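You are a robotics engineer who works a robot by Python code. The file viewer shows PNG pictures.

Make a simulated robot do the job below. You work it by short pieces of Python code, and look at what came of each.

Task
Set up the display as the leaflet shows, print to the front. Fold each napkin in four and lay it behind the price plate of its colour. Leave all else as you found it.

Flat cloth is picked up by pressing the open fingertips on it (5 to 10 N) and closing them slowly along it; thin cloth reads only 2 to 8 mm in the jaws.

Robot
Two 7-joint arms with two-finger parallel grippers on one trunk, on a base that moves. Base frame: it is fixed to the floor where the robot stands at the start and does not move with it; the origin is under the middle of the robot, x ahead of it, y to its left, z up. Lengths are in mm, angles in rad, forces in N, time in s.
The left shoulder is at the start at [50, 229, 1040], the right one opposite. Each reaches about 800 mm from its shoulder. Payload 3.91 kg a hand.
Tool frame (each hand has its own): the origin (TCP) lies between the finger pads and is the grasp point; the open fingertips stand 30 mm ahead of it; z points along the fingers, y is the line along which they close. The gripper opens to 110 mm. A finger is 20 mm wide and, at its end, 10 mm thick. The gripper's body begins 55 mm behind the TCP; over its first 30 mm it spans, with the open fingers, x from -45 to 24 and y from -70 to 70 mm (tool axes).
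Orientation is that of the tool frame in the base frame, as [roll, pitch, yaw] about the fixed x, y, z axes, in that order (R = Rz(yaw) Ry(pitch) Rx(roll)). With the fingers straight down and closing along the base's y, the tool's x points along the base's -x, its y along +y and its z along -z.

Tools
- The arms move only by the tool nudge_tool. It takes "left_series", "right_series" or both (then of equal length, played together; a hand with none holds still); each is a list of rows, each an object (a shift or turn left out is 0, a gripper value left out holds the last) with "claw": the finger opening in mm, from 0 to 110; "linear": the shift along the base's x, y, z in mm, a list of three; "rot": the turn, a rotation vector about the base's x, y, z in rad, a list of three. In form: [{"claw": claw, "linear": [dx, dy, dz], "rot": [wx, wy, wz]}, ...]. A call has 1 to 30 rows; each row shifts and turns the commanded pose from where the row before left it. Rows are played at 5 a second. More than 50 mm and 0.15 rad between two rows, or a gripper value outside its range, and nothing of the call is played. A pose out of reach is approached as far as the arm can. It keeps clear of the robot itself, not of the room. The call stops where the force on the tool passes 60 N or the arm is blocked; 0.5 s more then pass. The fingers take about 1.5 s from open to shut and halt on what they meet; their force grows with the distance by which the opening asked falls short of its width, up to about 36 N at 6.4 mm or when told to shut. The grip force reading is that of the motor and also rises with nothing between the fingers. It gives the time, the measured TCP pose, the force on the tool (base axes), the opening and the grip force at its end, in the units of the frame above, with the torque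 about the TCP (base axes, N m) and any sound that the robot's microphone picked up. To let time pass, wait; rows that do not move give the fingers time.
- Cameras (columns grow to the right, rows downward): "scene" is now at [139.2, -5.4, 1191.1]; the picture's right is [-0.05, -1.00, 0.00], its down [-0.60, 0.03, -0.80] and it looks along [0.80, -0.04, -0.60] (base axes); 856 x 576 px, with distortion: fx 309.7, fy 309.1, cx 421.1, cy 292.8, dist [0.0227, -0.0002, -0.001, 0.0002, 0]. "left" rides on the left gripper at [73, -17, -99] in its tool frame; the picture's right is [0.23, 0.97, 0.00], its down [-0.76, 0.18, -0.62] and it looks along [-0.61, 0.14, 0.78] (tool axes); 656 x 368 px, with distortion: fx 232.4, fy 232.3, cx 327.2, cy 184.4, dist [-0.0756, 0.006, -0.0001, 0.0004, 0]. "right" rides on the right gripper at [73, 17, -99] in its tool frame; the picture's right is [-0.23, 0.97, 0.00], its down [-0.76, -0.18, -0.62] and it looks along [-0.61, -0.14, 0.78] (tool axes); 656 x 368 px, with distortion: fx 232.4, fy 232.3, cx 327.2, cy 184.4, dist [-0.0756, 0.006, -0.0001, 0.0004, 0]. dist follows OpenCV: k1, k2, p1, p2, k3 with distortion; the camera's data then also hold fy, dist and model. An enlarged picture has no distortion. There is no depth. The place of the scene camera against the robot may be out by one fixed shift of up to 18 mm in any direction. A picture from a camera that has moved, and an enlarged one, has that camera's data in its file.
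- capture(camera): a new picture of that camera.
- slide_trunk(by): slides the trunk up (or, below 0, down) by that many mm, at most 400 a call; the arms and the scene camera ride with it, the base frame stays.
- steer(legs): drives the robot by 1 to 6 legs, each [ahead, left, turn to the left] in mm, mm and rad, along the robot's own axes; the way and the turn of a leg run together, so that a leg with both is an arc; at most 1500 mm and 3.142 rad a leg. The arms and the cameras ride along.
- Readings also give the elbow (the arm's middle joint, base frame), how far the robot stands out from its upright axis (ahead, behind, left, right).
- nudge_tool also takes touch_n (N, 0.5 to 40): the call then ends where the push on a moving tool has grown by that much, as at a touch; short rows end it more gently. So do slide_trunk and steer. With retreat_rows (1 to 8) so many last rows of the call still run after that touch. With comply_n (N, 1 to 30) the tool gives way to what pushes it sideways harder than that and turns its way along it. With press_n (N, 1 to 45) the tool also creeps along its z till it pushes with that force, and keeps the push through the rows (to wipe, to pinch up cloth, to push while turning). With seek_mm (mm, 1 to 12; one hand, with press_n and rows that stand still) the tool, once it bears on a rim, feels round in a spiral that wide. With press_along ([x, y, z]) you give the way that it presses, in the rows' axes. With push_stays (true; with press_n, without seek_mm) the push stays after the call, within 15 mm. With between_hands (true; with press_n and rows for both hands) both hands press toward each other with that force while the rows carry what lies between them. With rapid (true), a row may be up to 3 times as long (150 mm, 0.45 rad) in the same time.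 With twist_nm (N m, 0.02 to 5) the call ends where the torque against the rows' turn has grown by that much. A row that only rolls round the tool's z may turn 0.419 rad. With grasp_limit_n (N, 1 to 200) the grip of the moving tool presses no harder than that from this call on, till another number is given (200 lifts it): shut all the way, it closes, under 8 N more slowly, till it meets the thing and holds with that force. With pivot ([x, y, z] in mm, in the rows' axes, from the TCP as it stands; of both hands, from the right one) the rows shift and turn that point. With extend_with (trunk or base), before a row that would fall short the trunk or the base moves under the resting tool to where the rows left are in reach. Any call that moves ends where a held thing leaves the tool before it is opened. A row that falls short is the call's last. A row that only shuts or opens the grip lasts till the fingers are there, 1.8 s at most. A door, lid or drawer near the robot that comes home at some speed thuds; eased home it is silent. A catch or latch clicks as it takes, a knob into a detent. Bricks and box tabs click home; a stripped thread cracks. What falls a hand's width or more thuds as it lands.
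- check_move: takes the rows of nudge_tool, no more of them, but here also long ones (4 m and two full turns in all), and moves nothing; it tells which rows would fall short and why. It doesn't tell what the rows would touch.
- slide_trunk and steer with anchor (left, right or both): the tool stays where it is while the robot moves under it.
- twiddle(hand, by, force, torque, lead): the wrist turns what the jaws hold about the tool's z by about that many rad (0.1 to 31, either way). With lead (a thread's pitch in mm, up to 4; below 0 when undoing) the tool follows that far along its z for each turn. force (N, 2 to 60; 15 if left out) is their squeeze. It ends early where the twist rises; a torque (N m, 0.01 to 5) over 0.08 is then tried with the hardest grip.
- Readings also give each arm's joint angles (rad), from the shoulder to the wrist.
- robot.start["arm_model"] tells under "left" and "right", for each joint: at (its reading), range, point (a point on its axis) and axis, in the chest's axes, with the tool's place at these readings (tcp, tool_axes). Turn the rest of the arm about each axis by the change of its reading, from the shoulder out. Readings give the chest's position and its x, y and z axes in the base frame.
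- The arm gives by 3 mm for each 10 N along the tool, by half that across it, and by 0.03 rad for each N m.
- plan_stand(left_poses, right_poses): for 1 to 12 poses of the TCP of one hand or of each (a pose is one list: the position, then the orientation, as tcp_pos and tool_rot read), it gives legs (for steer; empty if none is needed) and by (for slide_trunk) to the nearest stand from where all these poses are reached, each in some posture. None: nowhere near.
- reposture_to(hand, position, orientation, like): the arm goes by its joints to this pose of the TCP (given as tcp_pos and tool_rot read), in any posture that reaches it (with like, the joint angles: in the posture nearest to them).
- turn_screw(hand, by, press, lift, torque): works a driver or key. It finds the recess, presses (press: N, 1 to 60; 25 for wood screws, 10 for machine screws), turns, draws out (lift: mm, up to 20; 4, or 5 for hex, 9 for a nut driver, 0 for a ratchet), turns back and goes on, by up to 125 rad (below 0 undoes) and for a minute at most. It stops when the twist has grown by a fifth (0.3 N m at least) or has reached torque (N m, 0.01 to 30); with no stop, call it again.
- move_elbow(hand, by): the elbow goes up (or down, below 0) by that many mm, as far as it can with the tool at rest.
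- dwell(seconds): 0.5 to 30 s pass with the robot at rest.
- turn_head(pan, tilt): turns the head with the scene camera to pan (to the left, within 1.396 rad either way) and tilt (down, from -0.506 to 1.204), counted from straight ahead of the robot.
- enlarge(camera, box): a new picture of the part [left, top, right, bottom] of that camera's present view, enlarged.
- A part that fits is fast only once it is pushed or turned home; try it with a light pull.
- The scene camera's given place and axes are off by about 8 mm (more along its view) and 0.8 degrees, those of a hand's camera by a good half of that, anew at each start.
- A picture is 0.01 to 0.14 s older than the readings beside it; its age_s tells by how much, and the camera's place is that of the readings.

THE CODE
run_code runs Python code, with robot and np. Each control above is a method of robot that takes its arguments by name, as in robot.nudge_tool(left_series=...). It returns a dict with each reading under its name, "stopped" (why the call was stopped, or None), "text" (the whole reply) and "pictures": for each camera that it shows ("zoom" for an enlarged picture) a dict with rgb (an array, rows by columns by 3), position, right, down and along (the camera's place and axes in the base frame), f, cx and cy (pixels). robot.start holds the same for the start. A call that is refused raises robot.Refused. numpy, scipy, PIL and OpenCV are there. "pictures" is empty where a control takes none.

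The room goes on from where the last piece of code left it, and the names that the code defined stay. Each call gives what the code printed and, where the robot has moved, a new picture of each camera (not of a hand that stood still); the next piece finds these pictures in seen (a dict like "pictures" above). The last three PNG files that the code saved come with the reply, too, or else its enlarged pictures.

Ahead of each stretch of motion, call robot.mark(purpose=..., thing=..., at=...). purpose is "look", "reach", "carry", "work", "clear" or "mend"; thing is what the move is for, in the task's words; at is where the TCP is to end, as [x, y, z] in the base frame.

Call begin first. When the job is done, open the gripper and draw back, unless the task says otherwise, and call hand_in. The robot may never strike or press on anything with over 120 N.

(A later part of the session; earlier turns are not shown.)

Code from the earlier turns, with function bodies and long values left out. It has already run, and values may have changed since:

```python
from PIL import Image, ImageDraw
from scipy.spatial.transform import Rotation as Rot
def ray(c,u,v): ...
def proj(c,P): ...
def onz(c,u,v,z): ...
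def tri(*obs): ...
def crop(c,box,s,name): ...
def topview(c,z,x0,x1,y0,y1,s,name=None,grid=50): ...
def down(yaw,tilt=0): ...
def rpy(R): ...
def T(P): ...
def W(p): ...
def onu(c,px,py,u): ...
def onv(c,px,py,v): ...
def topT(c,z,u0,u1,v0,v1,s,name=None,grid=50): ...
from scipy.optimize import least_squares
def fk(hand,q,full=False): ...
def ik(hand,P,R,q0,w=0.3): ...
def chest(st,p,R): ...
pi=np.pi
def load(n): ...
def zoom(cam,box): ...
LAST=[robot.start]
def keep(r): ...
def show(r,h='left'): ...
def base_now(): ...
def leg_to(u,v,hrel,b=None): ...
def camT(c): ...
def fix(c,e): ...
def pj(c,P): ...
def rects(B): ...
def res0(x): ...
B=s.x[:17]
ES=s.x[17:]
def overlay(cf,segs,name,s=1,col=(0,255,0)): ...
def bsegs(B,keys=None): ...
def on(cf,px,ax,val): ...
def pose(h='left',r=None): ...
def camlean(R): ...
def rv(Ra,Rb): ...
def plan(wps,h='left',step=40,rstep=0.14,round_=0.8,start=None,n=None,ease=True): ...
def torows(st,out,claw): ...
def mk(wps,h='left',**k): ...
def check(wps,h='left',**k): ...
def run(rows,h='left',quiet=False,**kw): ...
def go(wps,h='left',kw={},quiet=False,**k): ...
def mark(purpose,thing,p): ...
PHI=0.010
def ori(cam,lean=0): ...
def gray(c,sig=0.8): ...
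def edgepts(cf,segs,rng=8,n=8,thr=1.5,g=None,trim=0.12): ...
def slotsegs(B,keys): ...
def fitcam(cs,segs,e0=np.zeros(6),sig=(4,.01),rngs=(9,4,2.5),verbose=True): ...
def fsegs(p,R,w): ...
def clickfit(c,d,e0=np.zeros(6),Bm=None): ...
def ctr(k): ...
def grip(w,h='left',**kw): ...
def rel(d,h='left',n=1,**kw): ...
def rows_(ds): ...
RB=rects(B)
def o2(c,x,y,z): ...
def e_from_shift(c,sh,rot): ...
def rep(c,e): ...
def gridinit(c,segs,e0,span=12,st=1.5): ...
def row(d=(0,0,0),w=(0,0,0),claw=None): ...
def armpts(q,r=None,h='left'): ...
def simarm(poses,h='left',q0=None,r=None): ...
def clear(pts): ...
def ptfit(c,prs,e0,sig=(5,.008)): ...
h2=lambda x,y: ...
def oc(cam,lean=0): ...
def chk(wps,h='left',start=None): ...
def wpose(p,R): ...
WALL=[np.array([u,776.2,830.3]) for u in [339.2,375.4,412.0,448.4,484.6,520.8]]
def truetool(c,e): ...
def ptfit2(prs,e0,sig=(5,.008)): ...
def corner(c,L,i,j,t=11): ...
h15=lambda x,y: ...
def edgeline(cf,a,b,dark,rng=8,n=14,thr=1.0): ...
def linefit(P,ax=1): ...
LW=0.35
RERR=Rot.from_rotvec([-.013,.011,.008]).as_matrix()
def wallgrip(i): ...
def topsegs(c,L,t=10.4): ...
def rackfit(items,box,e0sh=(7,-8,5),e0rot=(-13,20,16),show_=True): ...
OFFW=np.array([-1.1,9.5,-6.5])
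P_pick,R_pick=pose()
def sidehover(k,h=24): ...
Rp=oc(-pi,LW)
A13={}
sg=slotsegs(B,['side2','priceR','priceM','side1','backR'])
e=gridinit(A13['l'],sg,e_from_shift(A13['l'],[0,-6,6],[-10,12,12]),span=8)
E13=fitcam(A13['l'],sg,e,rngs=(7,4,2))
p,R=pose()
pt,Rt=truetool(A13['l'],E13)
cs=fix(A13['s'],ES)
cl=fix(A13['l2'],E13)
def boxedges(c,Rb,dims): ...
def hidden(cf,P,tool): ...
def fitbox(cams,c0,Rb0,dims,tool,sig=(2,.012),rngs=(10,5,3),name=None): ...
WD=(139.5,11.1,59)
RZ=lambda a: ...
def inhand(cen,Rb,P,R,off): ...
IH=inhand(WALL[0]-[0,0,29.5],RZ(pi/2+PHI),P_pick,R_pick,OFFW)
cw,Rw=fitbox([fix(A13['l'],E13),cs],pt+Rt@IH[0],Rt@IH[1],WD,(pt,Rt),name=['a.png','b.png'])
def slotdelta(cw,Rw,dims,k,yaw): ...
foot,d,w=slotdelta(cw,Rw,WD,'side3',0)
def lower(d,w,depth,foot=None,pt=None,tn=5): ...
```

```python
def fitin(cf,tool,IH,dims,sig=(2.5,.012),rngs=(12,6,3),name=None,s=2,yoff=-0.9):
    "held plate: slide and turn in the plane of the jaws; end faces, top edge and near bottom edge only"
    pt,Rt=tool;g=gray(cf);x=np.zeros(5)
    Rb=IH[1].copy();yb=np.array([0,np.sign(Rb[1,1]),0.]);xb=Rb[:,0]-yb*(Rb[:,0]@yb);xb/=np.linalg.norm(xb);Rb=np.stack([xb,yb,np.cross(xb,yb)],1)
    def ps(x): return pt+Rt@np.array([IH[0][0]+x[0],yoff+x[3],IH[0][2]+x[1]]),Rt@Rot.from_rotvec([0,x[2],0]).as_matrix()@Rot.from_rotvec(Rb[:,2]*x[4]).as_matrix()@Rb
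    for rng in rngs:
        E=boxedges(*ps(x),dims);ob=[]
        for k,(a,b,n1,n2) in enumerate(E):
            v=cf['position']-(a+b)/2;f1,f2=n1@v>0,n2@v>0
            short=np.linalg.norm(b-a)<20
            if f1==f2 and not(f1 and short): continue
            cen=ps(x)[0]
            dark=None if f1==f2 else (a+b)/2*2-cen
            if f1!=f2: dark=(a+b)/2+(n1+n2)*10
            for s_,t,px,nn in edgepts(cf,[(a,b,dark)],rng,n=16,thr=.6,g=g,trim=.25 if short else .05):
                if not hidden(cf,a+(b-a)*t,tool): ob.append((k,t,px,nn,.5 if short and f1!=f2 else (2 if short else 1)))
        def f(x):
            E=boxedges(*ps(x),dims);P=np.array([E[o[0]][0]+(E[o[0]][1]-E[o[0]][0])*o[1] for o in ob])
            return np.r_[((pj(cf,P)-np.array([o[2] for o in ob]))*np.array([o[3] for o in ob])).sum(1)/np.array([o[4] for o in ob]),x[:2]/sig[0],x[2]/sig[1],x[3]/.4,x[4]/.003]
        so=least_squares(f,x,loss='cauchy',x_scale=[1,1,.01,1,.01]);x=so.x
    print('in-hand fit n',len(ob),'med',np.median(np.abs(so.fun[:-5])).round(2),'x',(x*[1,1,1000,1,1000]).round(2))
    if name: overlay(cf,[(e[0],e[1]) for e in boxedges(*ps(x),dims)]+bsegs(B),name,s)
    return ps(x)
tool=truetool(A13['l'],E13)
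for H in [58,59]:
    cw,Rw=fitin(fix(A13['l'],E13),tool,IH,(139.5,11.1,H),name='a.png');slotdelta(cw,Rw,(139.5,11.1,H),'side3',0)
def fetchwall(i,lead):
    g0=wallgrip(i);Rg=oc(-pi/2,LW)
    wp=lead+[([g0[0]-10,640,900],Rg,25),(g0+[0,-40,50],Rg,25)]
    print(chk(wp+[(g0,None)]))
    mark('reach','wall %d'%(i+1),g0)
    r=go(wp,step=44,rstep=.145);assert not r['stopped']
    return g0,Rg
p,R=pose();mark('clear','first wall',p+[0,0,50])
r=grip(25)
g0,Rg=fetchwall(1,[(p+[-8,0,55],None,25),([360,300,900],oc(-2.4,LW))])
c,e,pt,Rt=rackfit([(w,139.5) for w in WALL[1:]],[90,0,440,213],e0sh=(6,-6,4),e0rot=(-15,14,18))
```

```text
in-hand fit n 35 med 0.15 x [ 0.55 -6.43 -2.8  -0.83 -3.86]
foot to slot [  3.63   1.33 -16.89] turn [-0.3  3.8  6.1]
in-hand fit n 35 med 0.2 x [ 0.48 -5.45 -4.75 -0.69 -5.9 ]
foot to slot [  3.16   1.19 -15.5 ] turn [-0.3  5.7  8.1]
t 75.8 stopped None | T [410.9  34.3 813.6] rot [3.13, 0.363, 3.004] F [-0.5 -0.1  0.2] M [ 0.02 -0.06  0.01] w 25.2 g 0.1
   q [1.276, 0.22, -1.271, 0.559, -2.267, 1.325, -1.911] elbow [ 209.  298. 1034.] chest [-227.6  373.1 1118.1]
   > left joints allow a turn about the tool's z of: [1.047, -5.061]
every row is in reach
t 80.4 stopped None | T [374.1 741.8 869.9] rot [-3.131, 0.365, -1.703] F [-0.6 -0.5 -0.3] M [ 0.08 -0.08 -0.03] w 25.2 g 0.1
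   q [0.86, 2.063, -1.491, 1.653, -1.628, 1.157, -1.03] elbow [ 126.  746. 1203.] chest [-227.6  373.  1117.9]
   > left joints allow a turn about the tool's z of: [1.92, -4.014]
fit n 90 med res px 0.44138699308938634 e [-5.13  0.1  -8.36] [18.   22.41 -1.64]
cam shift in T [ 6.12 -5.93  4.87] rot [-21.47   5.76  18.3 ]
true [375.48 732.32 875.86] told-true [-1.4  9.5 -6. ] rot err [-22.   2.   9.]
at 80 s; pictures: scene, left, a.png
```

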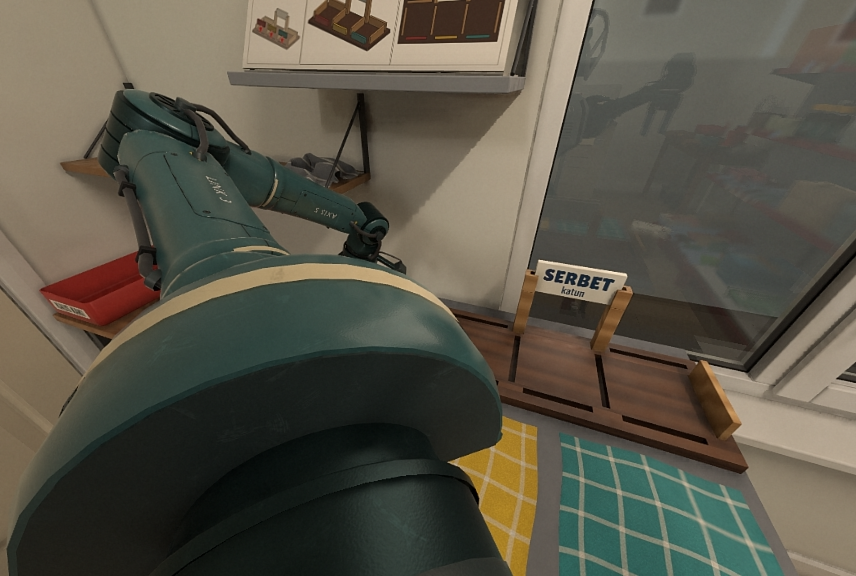

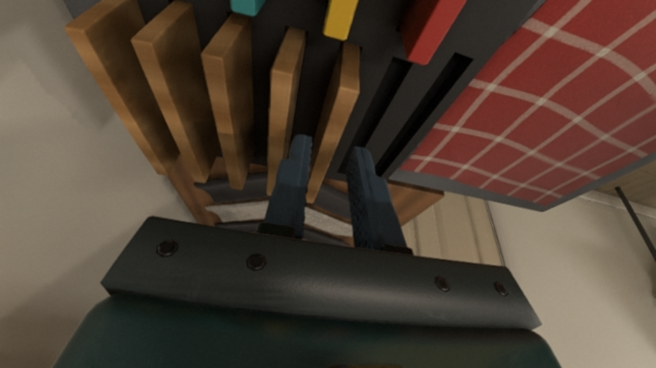

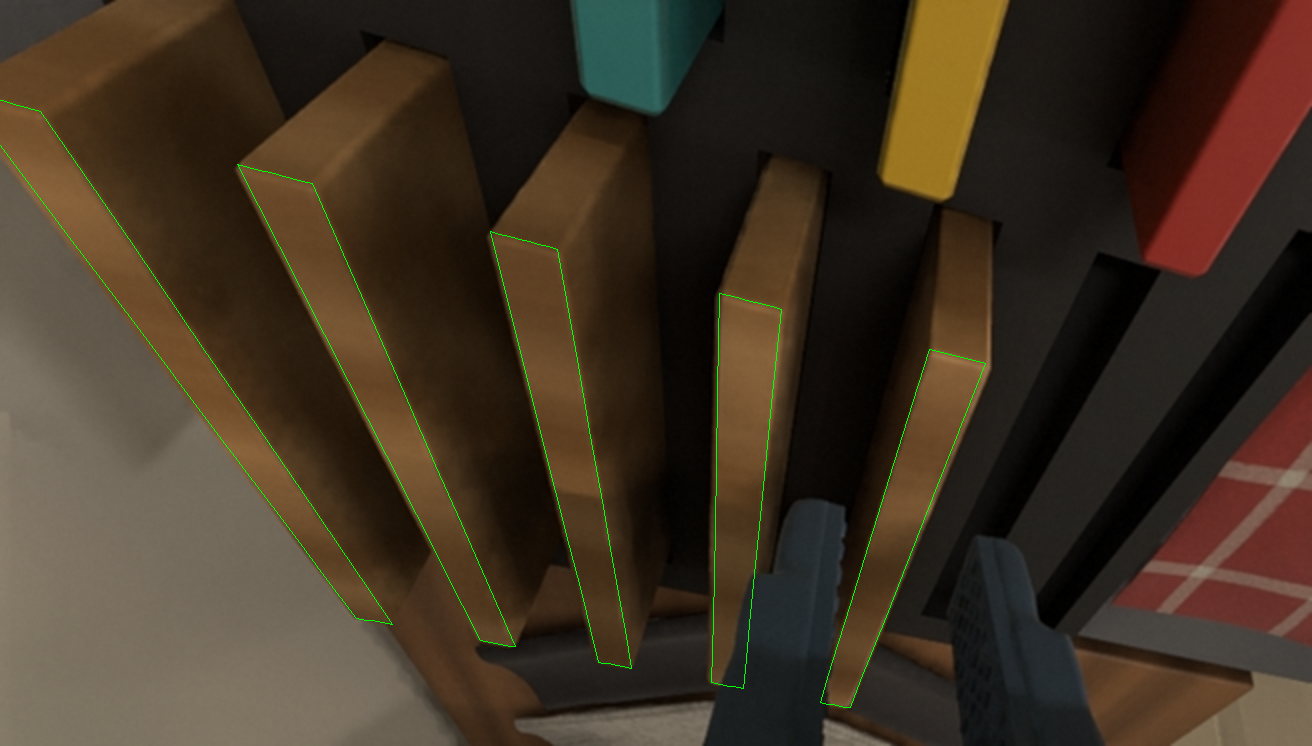

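```python
def fitin(cf,tool,IH,dims,sig=(2.5,.15,.006),rngs=(12,6,3),name=None,s=2,yoff=-0.9):
    pt,Rt=tool;g=gray(cf);x=np.zeros(5)
    Rb=IH[1].copy();yb=np.array([0,np.sign(Rb[1,1]),0.]);xb=Rb[:,0]-yb*(Rb[:,0]@yb);xb/=np.linalg.norm(xb);Rb=np.stack([xb,yb,np.cross(xb,yb)],1)
    def ps(x): return pt+Rt@(np.array([IH[0][0],yoff+x[3],IH[0][2]])+Rb[:,0]*x[0]+Rb[:,2]*x[1]),Rt@Rot.from_rotvec([0,x[2],0]).as_matrix()@Rot.from_rotvec(Rb[:,2]*x[4]).as_matrix()@Rb
    for rng in rngs:
        E=boxedges(*ps(x),dims);ob=[]
        for k,(a,b,n1,n2) in enumerate(E):
            v=cf['position']-(a+b)/2;f1,f2=n1@v>0,n2@v>0
            short=np.linalg.norm(b-a)<20
            if f1==f2: continue
            dark=(a+b)/2+(n1+n2)*10
            for s_,t,px,nn in edgepts(cf,[(a,b,dark if dims[0]>130 else None)],rng,n=16,thr=.6,g=g,trim=.25 if short else .05):
                if not hidden(cf,a+(b-a)*t,tool): ob.append((k,t,px,nn,.4 if short else 1.5))
        def f(x):
            E=boxedges(*ps(x),dims);P=np.array([E[o[0]][0]+(E[o[0]][1]-E[o[0]][0])*o[1] for o in ob])
            return np.r_[((pj(cf,P)-np.array([o[2] for o in ob]))*np.array([o[3] for o in ob])).sum(1)/np.array([o[4] for o in ob])]
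        pri=lambda x:np.r_[x[0]/sig[0],x[1]/sig[1],x[2]/sig[2],x[3]/.4,x[4]/.002]
        so=least_squares(lambda x:np.r_[(lambda r:np.sign(r)*np.sqrt(np.log1p(r*r)))(f(x)),pri(x)],x,x_scale=[1,1,.01,1,.01]);x=so.x
    print('in-hand fit n',len(ob),'med',np.median(np.abs(so.fun[:-5])).round(2),'x',(x*[1,1,1000,1,1000]).round(2))
    if name: overlay(cf,[(e[0],e[1]) for e in boxedges(*ps(x),dims)]+bsegs(B),name,s)
    return ps(x)
IH1=(IH[0]+IH[1][:,2]*2.0,IH[1]);P_pick1=P_pick.copy()
cw,Rw=fitin(fix(A13['l'],E13),truetool(A13['l'],E13),IH1,WD);slotdelta(cw,Rw,WD,'side3',0)
def takewall(i,g0,Rg):
    global P_pick,R_pick
    r=go([(g0+[0,-14,28],Rg),(g0,None)],step=22,quiet=True);assert not r['stopped']
    r=grip(0);P_pick,R_pick=pose()
    IH=inhand(WALL[i]-[0,0,27.5],RZ(pi/2+PHI),P_pick,R_pick,OFFW)
    return IH
def liftwall():
    r=go([(P_pick+[0,0,30],None),(P_pick+[0,-12,70],None)],step=18,round_=.5);assert not r['stopped']
IH=takewall(1,g0,Rg)
OFFB=np.array([1.0,9,-9])
tg=sidehover('side2',22);mark('carry','second wall',tg-[0,0,22])
liftwall()
r=go([([365,620,905],None),([365,400,905],oc(-2.5,LW)),(tg+[-12,15,32],Rp),(tg,None)],step=42)
```

```text
in-hand fit n 28 med 0.44 x [-1.41  0.05  0.89  0.27 -0.99]
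foot to slot [  2.39   0.22 -12.6 ] turn [-0.2  0.1  3.2]
t 82.6 stopped None | T [374.3 781.9 819.4] rot [-3.137, 0.365, -1.707] F [-1.  -0.6 -0.3] M [ 0.07 -0.05 -0.04] w 11.1 g 36.1
   q [0.888, 1.988, -1.686, 1.506, -1.604, 0.986, -1.107] elbow [ 140.  743. 1184.] chest [-227.6  373.  1118.4]
   > left joints allow a turn about the tool's z of: [1.745, -4.014]
t 84.3 stopped None | T [374.7 769.6 889.4] rot [-3.129, 0.359, -1.702] F [-1.  -0.1 -0.9] M [ 0.03 -0.13 -0.03] w 11.1 g 36.5
   q [0.892, 2.11, -1.501, 1.602, -1.59, 1.168, -1.141] elbow [ 112.  752. 1209.] chest [-227.7  373.3 1118.3]
   > left joints allow a turn about the tool's z of: [1.745, -4.014]
t 88.4 stopped None | T [410.4 201.4 838.5] rot [3.124, 0.36, 3.005] F [-0.2  0.2 -0.1] M [-0.03 -0.01 -0.02] w 11.1 g 36.0
   q [1.044, 0.855, -1.103, 1.482, -2.267, 1.545, -1.747] elbow [ 271.  490. 1016.] chest [-227.5  373.2 1117.4]
   > left joints allow a turn about the tool's z of: [1.396, -5.061]
at 88 s; pictures: scene, left
```

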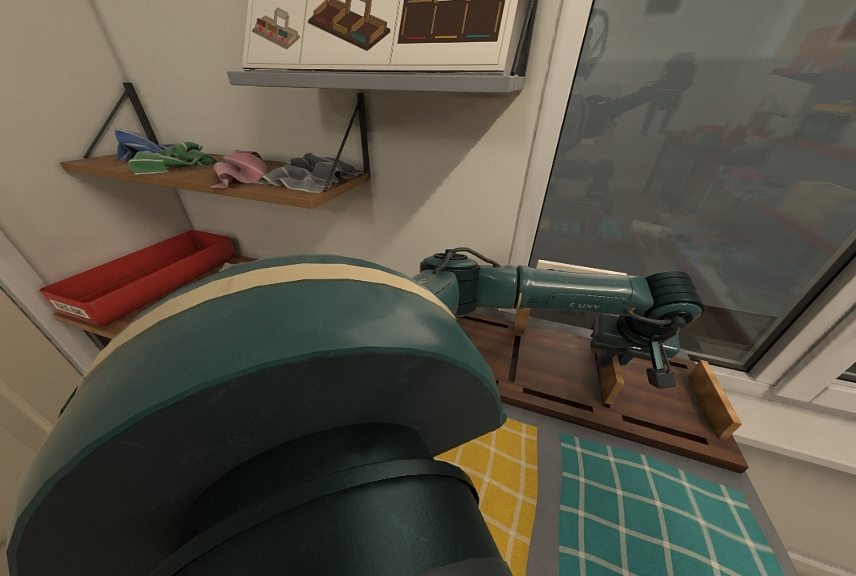

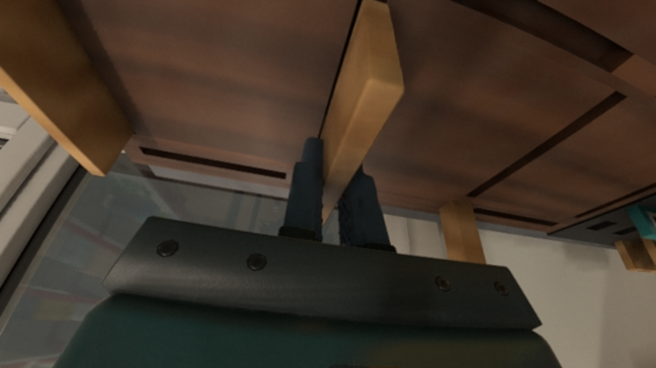

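```python
def hoverfit(keys,k,yaw,IH,dims,sh,rot,box=[230,0,656,240],sbox=None):
    c=zoom('left',box);sg=slotsegs(B,keys)
    e=gridinit(c,sg,e_from_shift(c,sh,rot),span=6,st=1);e=fitcam(c,sg,e,rngs=(7,4,2));rep(c,e)
    p,R=pose();pt,Rt=truetool(c,e);print('true',pt,'told-true',(p-pt).round(1),'rot err',(rv(R,Rt)*1000).round())
    cw,Rw=fitin(fix(c,e),(pt,Rt),IH,dims,name='a.png');foot,d,w=slotdelta(cw,Rw,dims,k,yaw)
    cs=None
    if sbox:
        cs=fix(zoom('scene',sbox),ES);overlay(cs,[(e_[0],e_[1]) for e_ in boxedges(cw,Rw,dims)]+bsegs(B,[k]),'b.png');Image.fromarray(cs['rgb']).save('c.png')
    return dict(foot=foot,d=d,w=w,pt=pt,c=c,e=e,cs=cs)
HV=hoverfit(['side1','priceM','priceL','backL','side0'],'side2',0,IH,WD,[0,-12,7],[-6,4,16],sbox=[560,335,670,425])
```

```text
fit n 78 med res px 0.10634531125922271 e [-11.87   3.35  -4.07] [  5.69  13.17 -10.07]
cam shift in T [  0.79 -11.62   5.75] rot [-3.26  6.21 16.06]
true [408.91 192.86 846.8 ] told-true [ 1.5  8.5 -8.3] rot err [-9.  5.  6.]
in-hand fit n 28 med 0.42 x [-0.87  0.05  1.28  0.28 -0.98]
foot to slot [ 0.65 -0.4  -8.69] turn [-7.7  1.9 -1.3]
at 88 s; pictures: a.png, b.png, c.png
```

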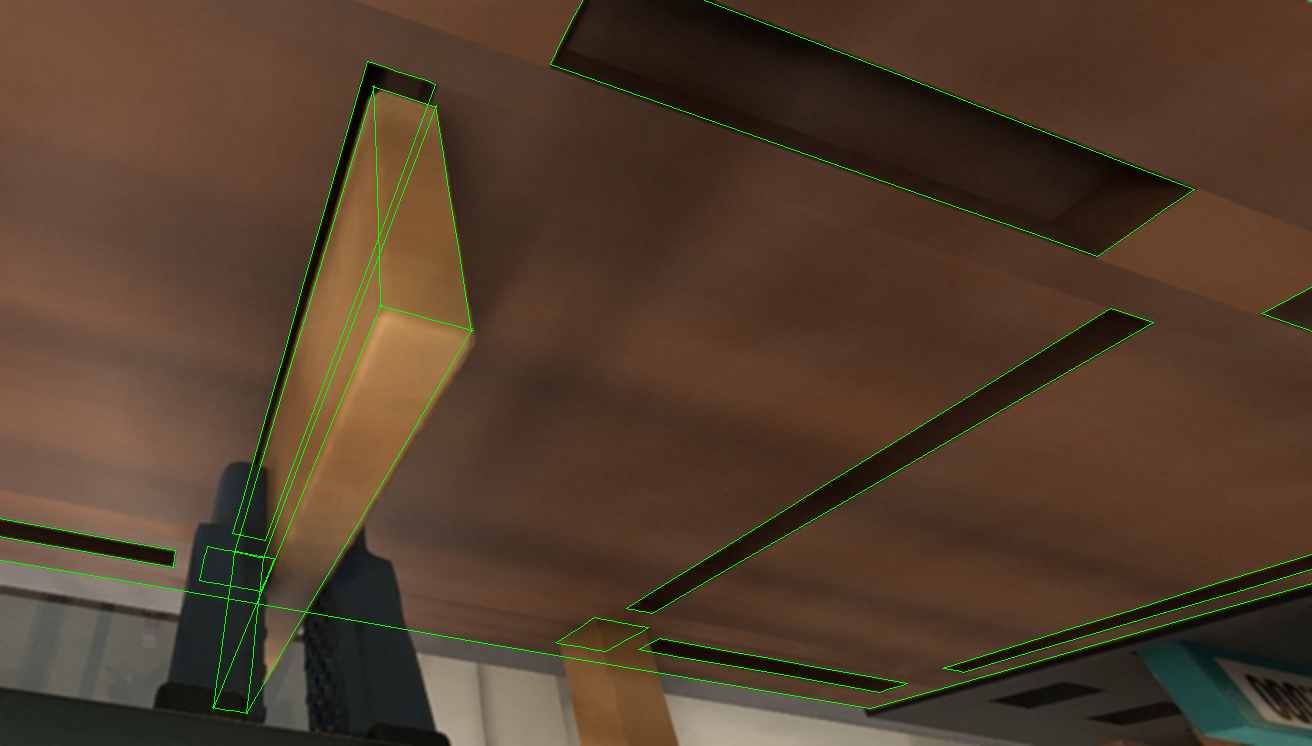

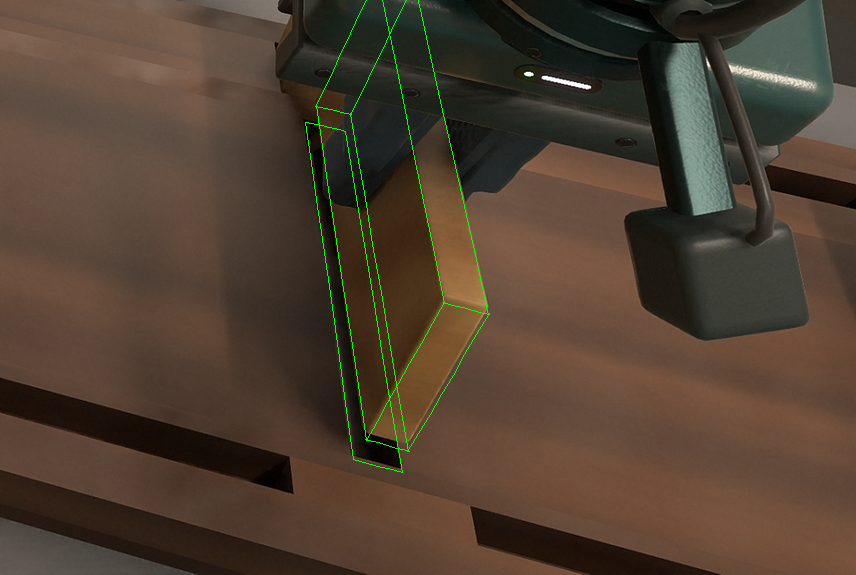

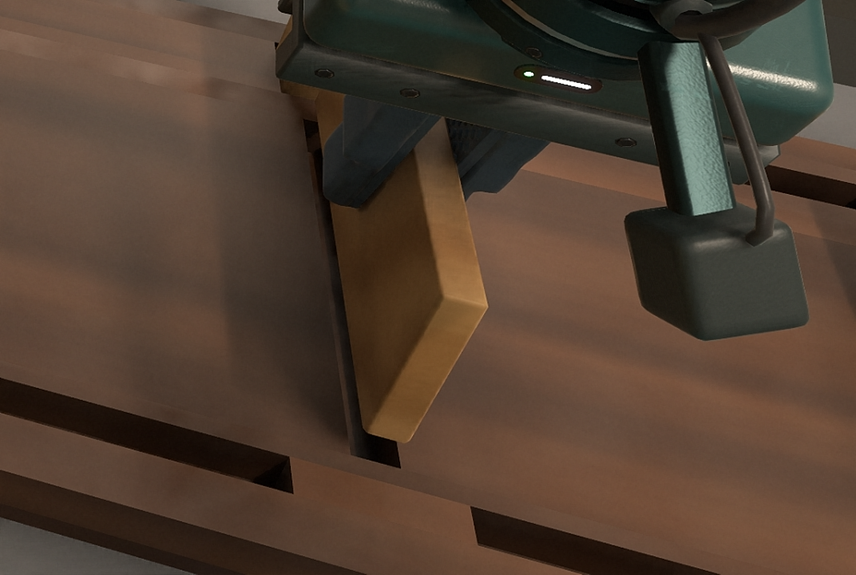

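```python
def seat(HV,bias=(0,0,0),wk=1.0):
    depth=-HV['d'][2]+14;p0=pose()[0]
    r=lower(HV['d']*[1,1,0]+bias,HV['w']*wk,depth,HV['foot'],HV['pt'])
    ok=(p0-pose()[0])[2]>depth-2.5;print('seated' if ok else 'NOT SEATED');return ok
ok=seat(HV,(-1.0,0,0))
if ok:
    p,R=pose();mark('clear','second wall',p+[0,0,50])
    r=grip(25)
    g0,Rg=fetchwall(2,[(p+[-8,0,55],None,25),([375,420,900],oc(-2.4,LW))])
    c,e,pt,Rt=rackfit([(w,139.5) for w in WALL[2:]],[110,0,440,213],e0sh=(6,-6,4),e0rot=(-18,8,18))
```

```text
t 90.5 stopped stopped in row 8 (left hand): the force on the tool changed by as much as was asked; the commanded pose now lies on the row's line, as far along as the tool got | T [410.1 201.3 815.4] rot [3.135, 0.363, 3.007] F [ 0.  -0.2  1. ] M [0.03 0.   0.  ] w 11.1 g 35.7
   q [1.009, 0.848, -1.117, 1.461, -2.288, 1.487, -1.735] elbow [ 268.  491. 1008.] chest [-227.7  373.2 1117.2]
   > left joints allow a turn about the tool's z of: [1.396, -5.061]
   > stopped in row 8 (left hand): the force on the tool changed by as much as was asked; the commanded pose now lies on the row's line, as far along as the tool got
went [ -0.3   -0.04 -23.1 ] expected -22.685935997776824
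seated
t 91.1 stopped None | T [410.1 201.4 815.3] rot [3.135, 0.362, 3.007] F [-0.6 -0.1  0.4] M [ 0.01 -0.06  0.  ] w 25.2 g 0.1
   q [1.009, 0.848, -1.117, 1.461, -2.288, 1.487, -1.735] elbow [ 268.  491. 1008.] chest [-227.6  373.2 1117.3]
   > left joints allow a turn about the tool's z of: [1.396, -5.061]
every row is in reach
t 94.9 stopped None | T [410.7 742.7 870.4] rot [-3.133, 0.359, -1.708] F [-0.6 -0.8  0. ] M [ 0.1  -0.08 -0.03] w 25.2 g 0.1
   q [0.801, 1.969, -1.412, 1.485, -1.578, 1.178, -1.114] elbow [ 150.  734. 1190.] chest [-227.6  373.2 1117.2]
   > left joints allow a turn about the tool's z of: [1.745, -4.014]
fit n 76 med res px 0.8081757607239616 e [-6.04 -1.35 -8.27] [13.43 25.01 -1.1 ]
cam shift in T [ 7.23 -6.38  3.7 ] rot [-17.52   8.68  20.61]
true [412.77 732.96 875.47] told-true [-2.1  9.8 -5.1] rot err [-19.   4.  11.]
at 95 s; pictures: scene, left, a.png
```

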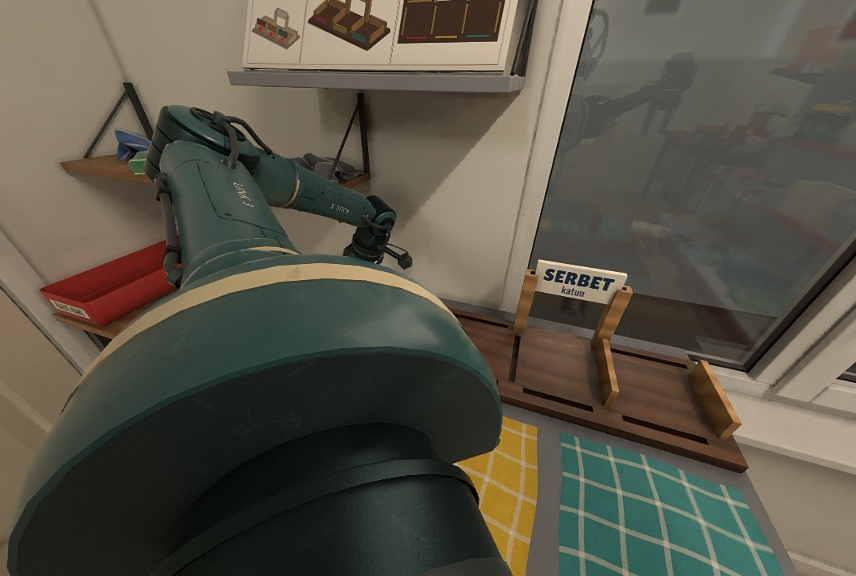

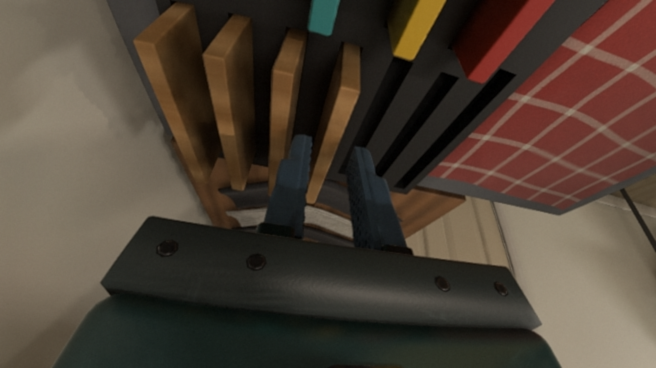

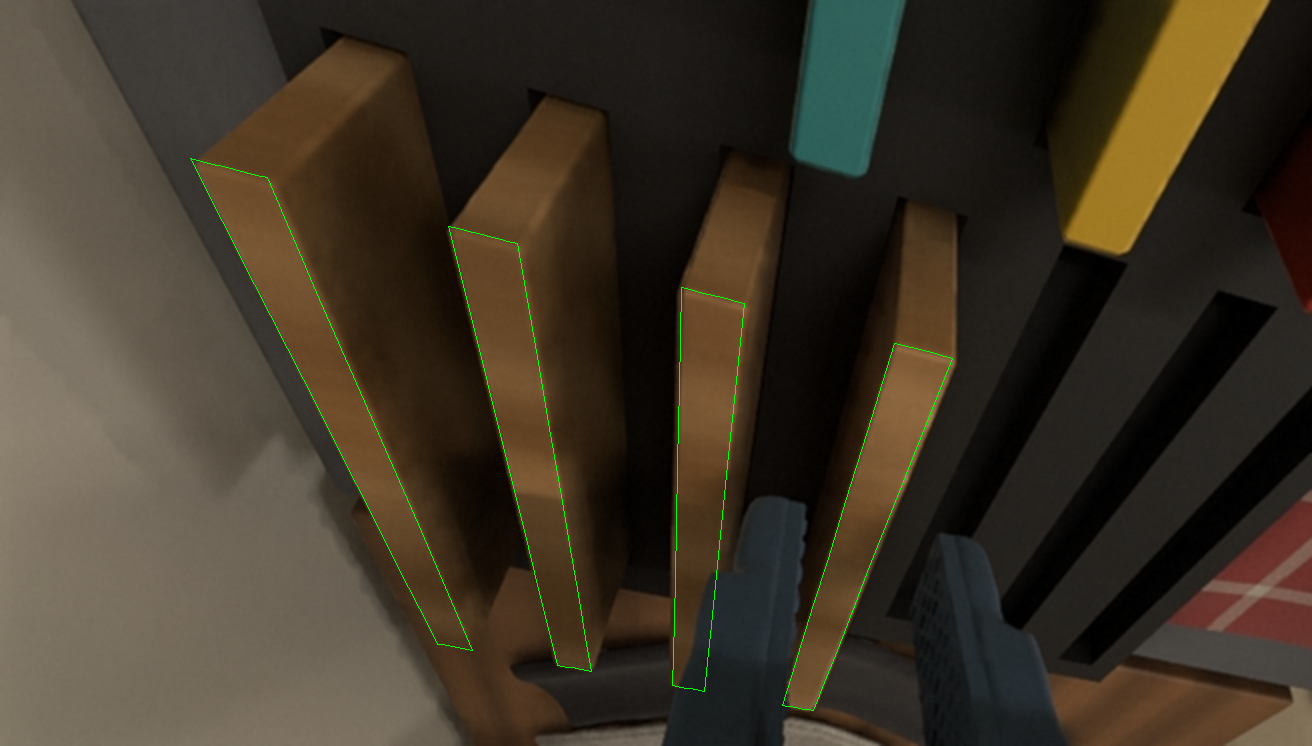

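```python
IH=takewall(2,g0+[-.5,0,0],Rg)
OFFB=np.array([0.8,8.5,-8.3])
tg=sidehover('side1',22);mark('carry','third wall',tg-[0,0,22])
liftwall()
r=go([([395,650,905],None),([380,510,902],oc(-2.4,LW)),(tg+[-12,12,32],Rp),(tg,None)],step=42)
HV=hoverfit(['side0','priceL','backL','priceM'],'side1',0,IH,WD,[1,-11.5,5.5],[-3,7,16],sbox=[465,310,575,400])
```

```text
t 97.0 stopped None | T [410.  780.9 819.1] rot [-3.133, 0.37, -1.704] F [-2.1 -0.1 -0.2] M [ 0.05 -0.04 -0.09] w 11.1 g 35.7
   q [0.78, 1.892, -1.58, 1.347, -1.524, 1.0, -1.176] elbow [ 166.  727. 1173.] chest [-227.7  373.2 1117.2]
   > left joints allow a turn about the tool's z of: [1.745, -4.189]
t 98.6 stopped None | T [410.5 768.8 889.1] rot [-3.128, 0.37, -1.698] F [-0.9 -0.6 -1.1] M [ 0.11 -0.11 -0.04] w 11.1 g 36.3
   q [0.808, 2.009, -1.412, 1.447, -1.555, 1.189, -1.185] elbow [ 141.  738. 1198.] chest [-227.6  373.2 1117.4]
   > left joints allow a turn about the tool's z of: [1.745, -4.189]
t 102.4 stopped None | T [408.2 367.9 839.5] rot [3.124, 0.356, 3.005] F [-0.6  0.3 -0.3] M [-0.03 -0.06 -0.02] w 11.1 g 35.5
   q [0.735, 1.386, -0.96, 1.859, -2.124, 1.335, -1.773] elbow [ 242.  643. 1071.] chest [-227.5  373.2 1117.8]
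   > left joints allow a turn about the tool's z of: [1.222, -5.411]
fit n 57 med res px 0.16125893261351826 e [-11.81   2.16  -2.3 ] [  4.64  17.   -13.38]
cam shift in T [  1.7  -11.49   3.8 ] rot [-3.86  5.32 21.12]
true [407.42 359.86 846.12] told-true [ 0.8  8.1 -6.6] rot err [-10.   4.  12.]
in-hand fit n 28 med 0.51 x [-0.47  0.05  1.58  0.31 -1.06]
foot to slot [-0.4  -0.19 -8.28] turn [-6.9 -6.6 -6.6]
at 102 s; pictures: scene, left, a.png, b.png, c.png
```

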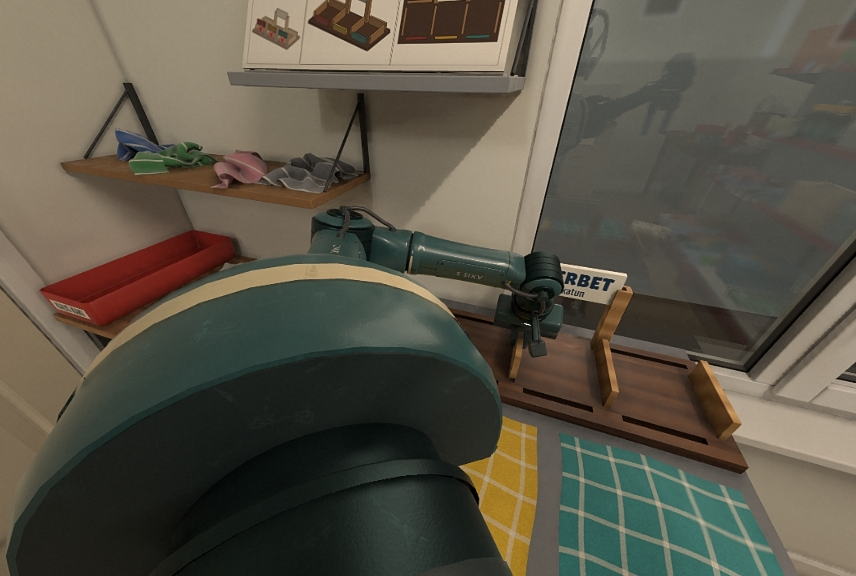

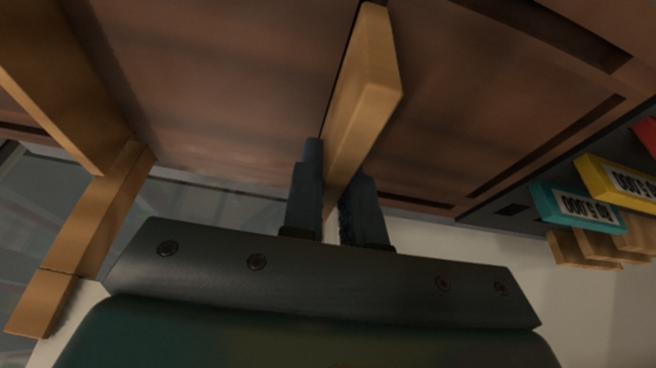

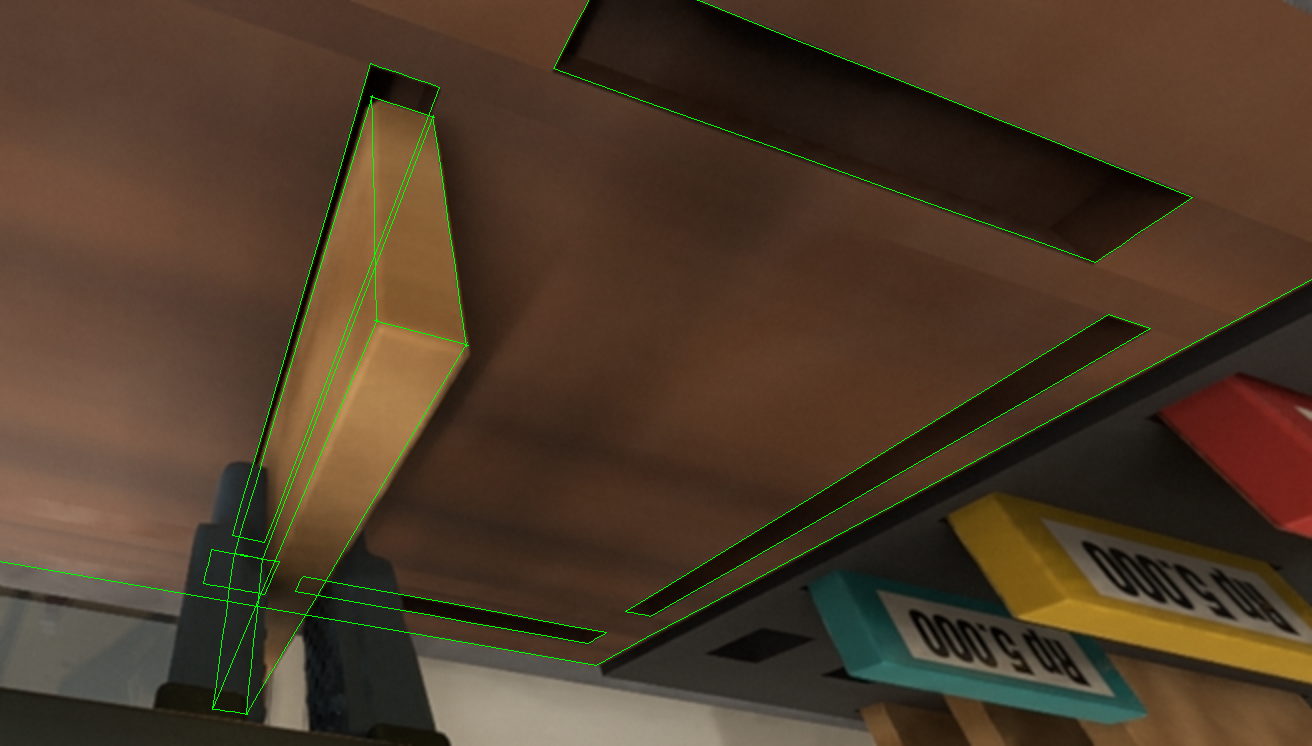

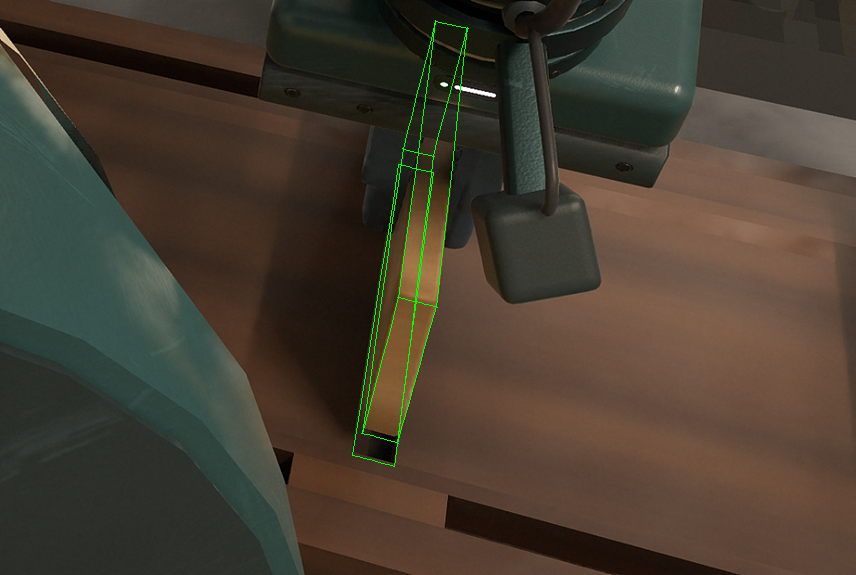

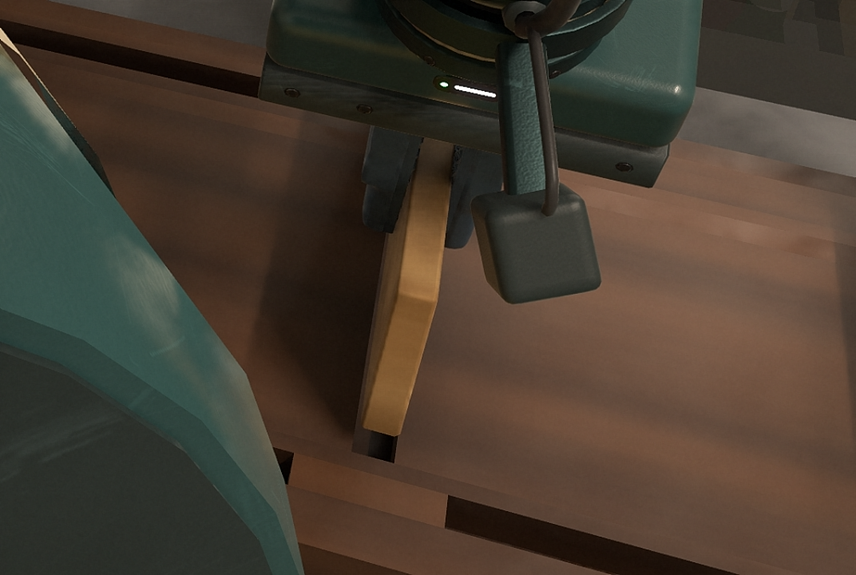

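```python
ok=seat(HV,(-0.8,0,0),.8)
if ok:
    p,R=pose();mark('clear','third wall',p+[0,0,50])
    r=grip(25)
    OFFW=np.array([-2.0,9.8,-6.2])
    g0,Rg=fetchwall(3,[(p+[-8,0,55],None,25),([400,510,895],oc(-2.4,LW))])
    c,e,pt,Rt=rackfit([(w,139.5) for w in WALL[3:]],[110,0,440,213],e0sh=(7,-6,4),e0rot=(-18,8,20))
```

```text
t 104.4 stopped stopped in row 8 (left hand): the force on the tool changed by as much as was asked; the commanded pose now lies on the row's line, as far along as the tool got | T [406.4 367.8 816.8] rot [3.135, 0.363, 3.002] F [0.3 0.5 1.3] M [0.03 0.05 0.01] w 11.1 g 36.1
   q [0.695, 1.372, -0.983, 1.843, -2.166, 1.272, -1.751] elbow [ 241.  642. 1065.] chest [-227.7  373.2 1117.8]
   > left joints allow a turn about the tool's z of: [1.222, -5.411]
   > stopped in row 8 (left hand): the force on the tool changed by as much as was asked; the commanded pose now lies on the row's line, as far along as the tool got
went [ -1.8   -0.15 -22.7 ] expected -22.27924661291638
seated
t 105.0 stopped None | T [406.2 367.7 816.7] rot [3.133, 0.363, 3.002] F [-0.4 -0.1  0.1] M [ 0.02 -0.05  0.  ] w 25.2 g 0.1
   q [0.695, 1.372, -0.983, 1.845, -2.166, 1.272, -1.749] elbow [ 241.  642. 1065.] chest [-227.6  373.2 1117.8]
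   > left joints allow a turn about the tool's z of: [1.222, -5.411]
every row is in reach
t 108.9 stopped None | T [447.2 742.3 870.3] rot [-3.129, 0.361, -1.7] F [-1.3 -0.5 -0.1] M [ 0.08 -0.18 -0.05] w 25.2 g 0.0
   q [0.689, 1.866, -1.286, 1.304, -1.541, 1.201, -1.183] elbow [ 177.  718. 1177.] chest [-227.6  373.2 1117.9]
   > left joints allow a turn about the tool's z of: [1.745, -4.189]
fit n 57 med res px 0.7670285842151687 e [-6.08 -2.45 -7.73] [ 9.87 23.37 -2.46]
cam shift in T [ 7.43 -6.42  2.5 ] rot [-13.69   7.33  20.21]
true [449.36 732.69 874.6 ] told-true [-2.2  9.6 -4.3] rot err [-15.   2.  11.]
at 109 s; pictures: scene, left, a.png
```

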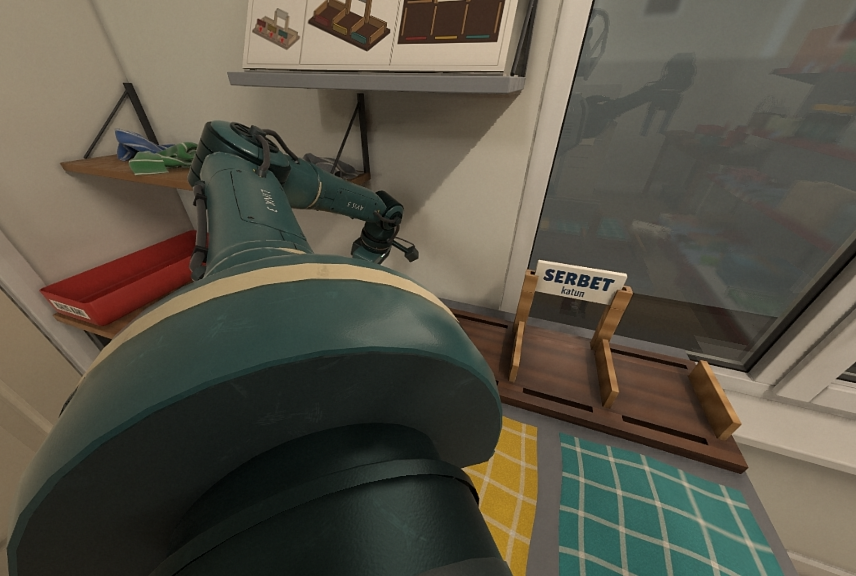

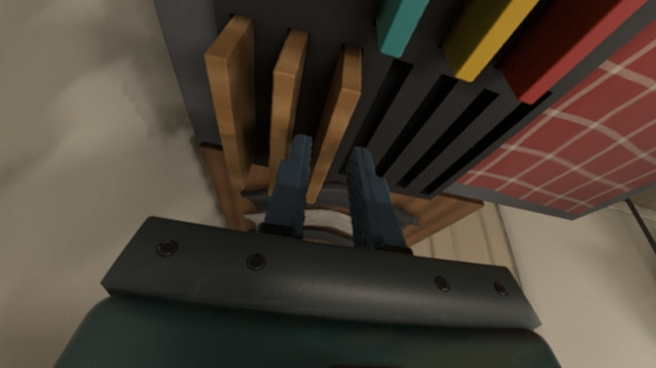

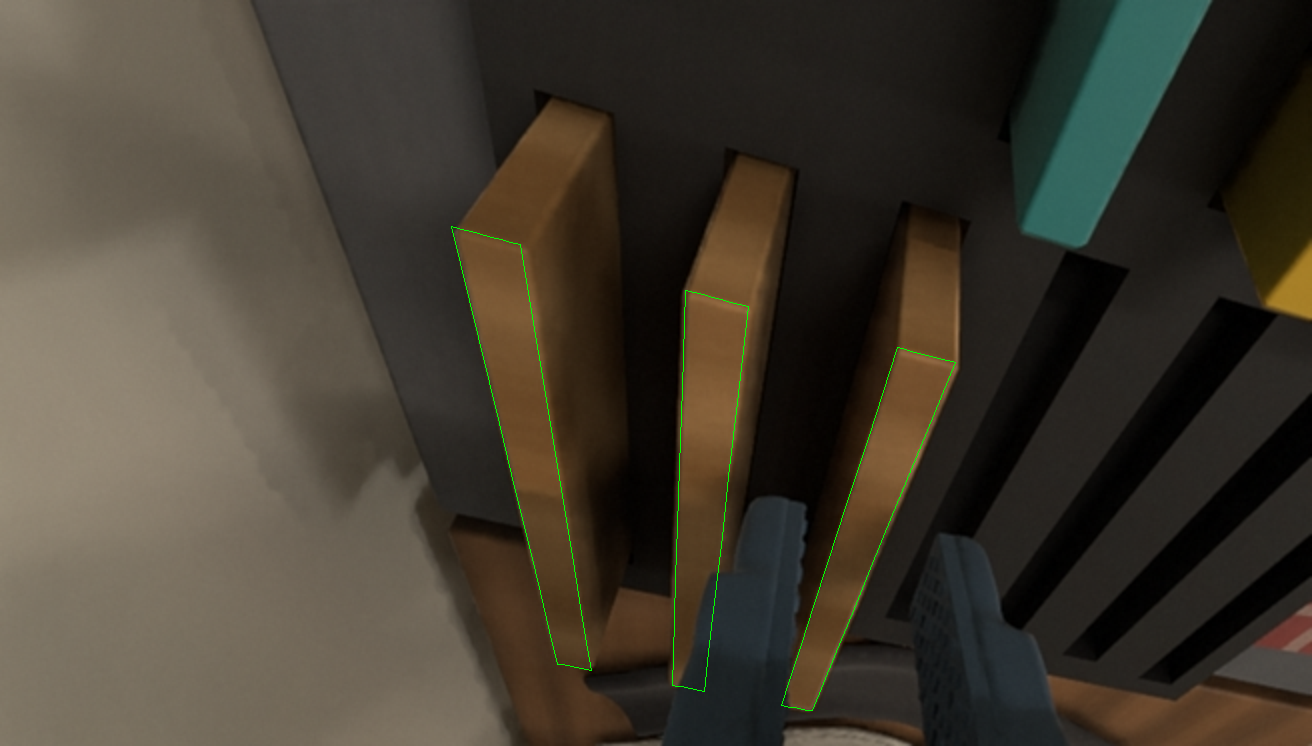

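```python
OFFW=np.array([-2.0,9.6,-5.8]);g0=wallgrip(3)
IH=takewall(3,g0,Rg)
OFFB=np.array([-1.0,8.0,-6.5])
tg=sidehover('side0',22);mark('carry','fourth wall',tg-[0,0,22])
wp=[([435,680,902],None),([415,590,900],oc(-2.4,LW)),(tg+[-3,4,45],Rp),(tg,None)]
print(chk([(P_pick+[0,-12,70],None)]+wp))
liftwall()
r=go(wp,step=36)
HV=hoverfit(['side0','priceL','backL','priceM'],'side0',0,IH,WD,[2,-11.5,3.5],[-3,7,20],box=[40,0,460,230])
```

```text
t 110.9 stopped None | T [445.6 781.9 820.6] rot [-3.133, 0.361, -1.703] F [-1.3 -0.4 -0.1] M [ 0.07 -0.11 -0.04] w 11.3 g 35.3
   q [0.661, 1.791, -1.447, 1.154, -1.44, 1.03, -1.286] elbow [ 189.  710. 1158.] chest [-227.6  373.2 1117.9]
   > left joints allow a turn about the tool's z of: [1.745, -4.189]
every row is in reach
t 112.5 stopped None | T [446.  769.8 890.7] rot [-3.131, 0.363, -1.7] F [-0.9 -0.4 -1.2] M [ 0.07 -0.1  -0.03] w 11.1 g 36.1
   q [0.714, 1.908, -1.304, 1.258, -1.506, 1.213, -1.278] elbow [ 168.  722. 1185.] chest [-227.6  373.2 1117.8]
   > left joints allow a turn about the tool's z of: [1.571, -4.189]
t 116.5 stopped None | T [404.2 534.4 841. ] rot [3.131, 0.361, 3.002] F [-0.8  0.3  0. ] M [-0.04 -0.08 -0.02] w 11.1 g 36.0
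   q [0.646, 1.904, -1.227, 1.95, -1.92, 0.796, -1.95] elbow [ 172.  718. 1188.] chest [-227.6  373.2 1117.6]
   > left joints allow a turn about the tool's z of: [1.047, -5.061]
fit n 31 med res px 0.09275576577051116 e [-10.59   0.97  -0.67] [ -3.71  13.93 -23.61]
cam shift in T [  2.16 -10.25   1.93] rot [-12.31  -4.7   24.32]
true [404.49 527.79 846.75] told-true [-0.3  6.6 -5.8] rot err [-17.  -6.  15.]
in-hand fit n 28 med 0.52 x [-0.26  0.04  0.9   0.05 -0.7 ]
foot to slot [ 0.28  0.1  -8.21] turn [ 6.5 17.9 -5. ]
at 116 s; pictures: scene, left, a.png
```

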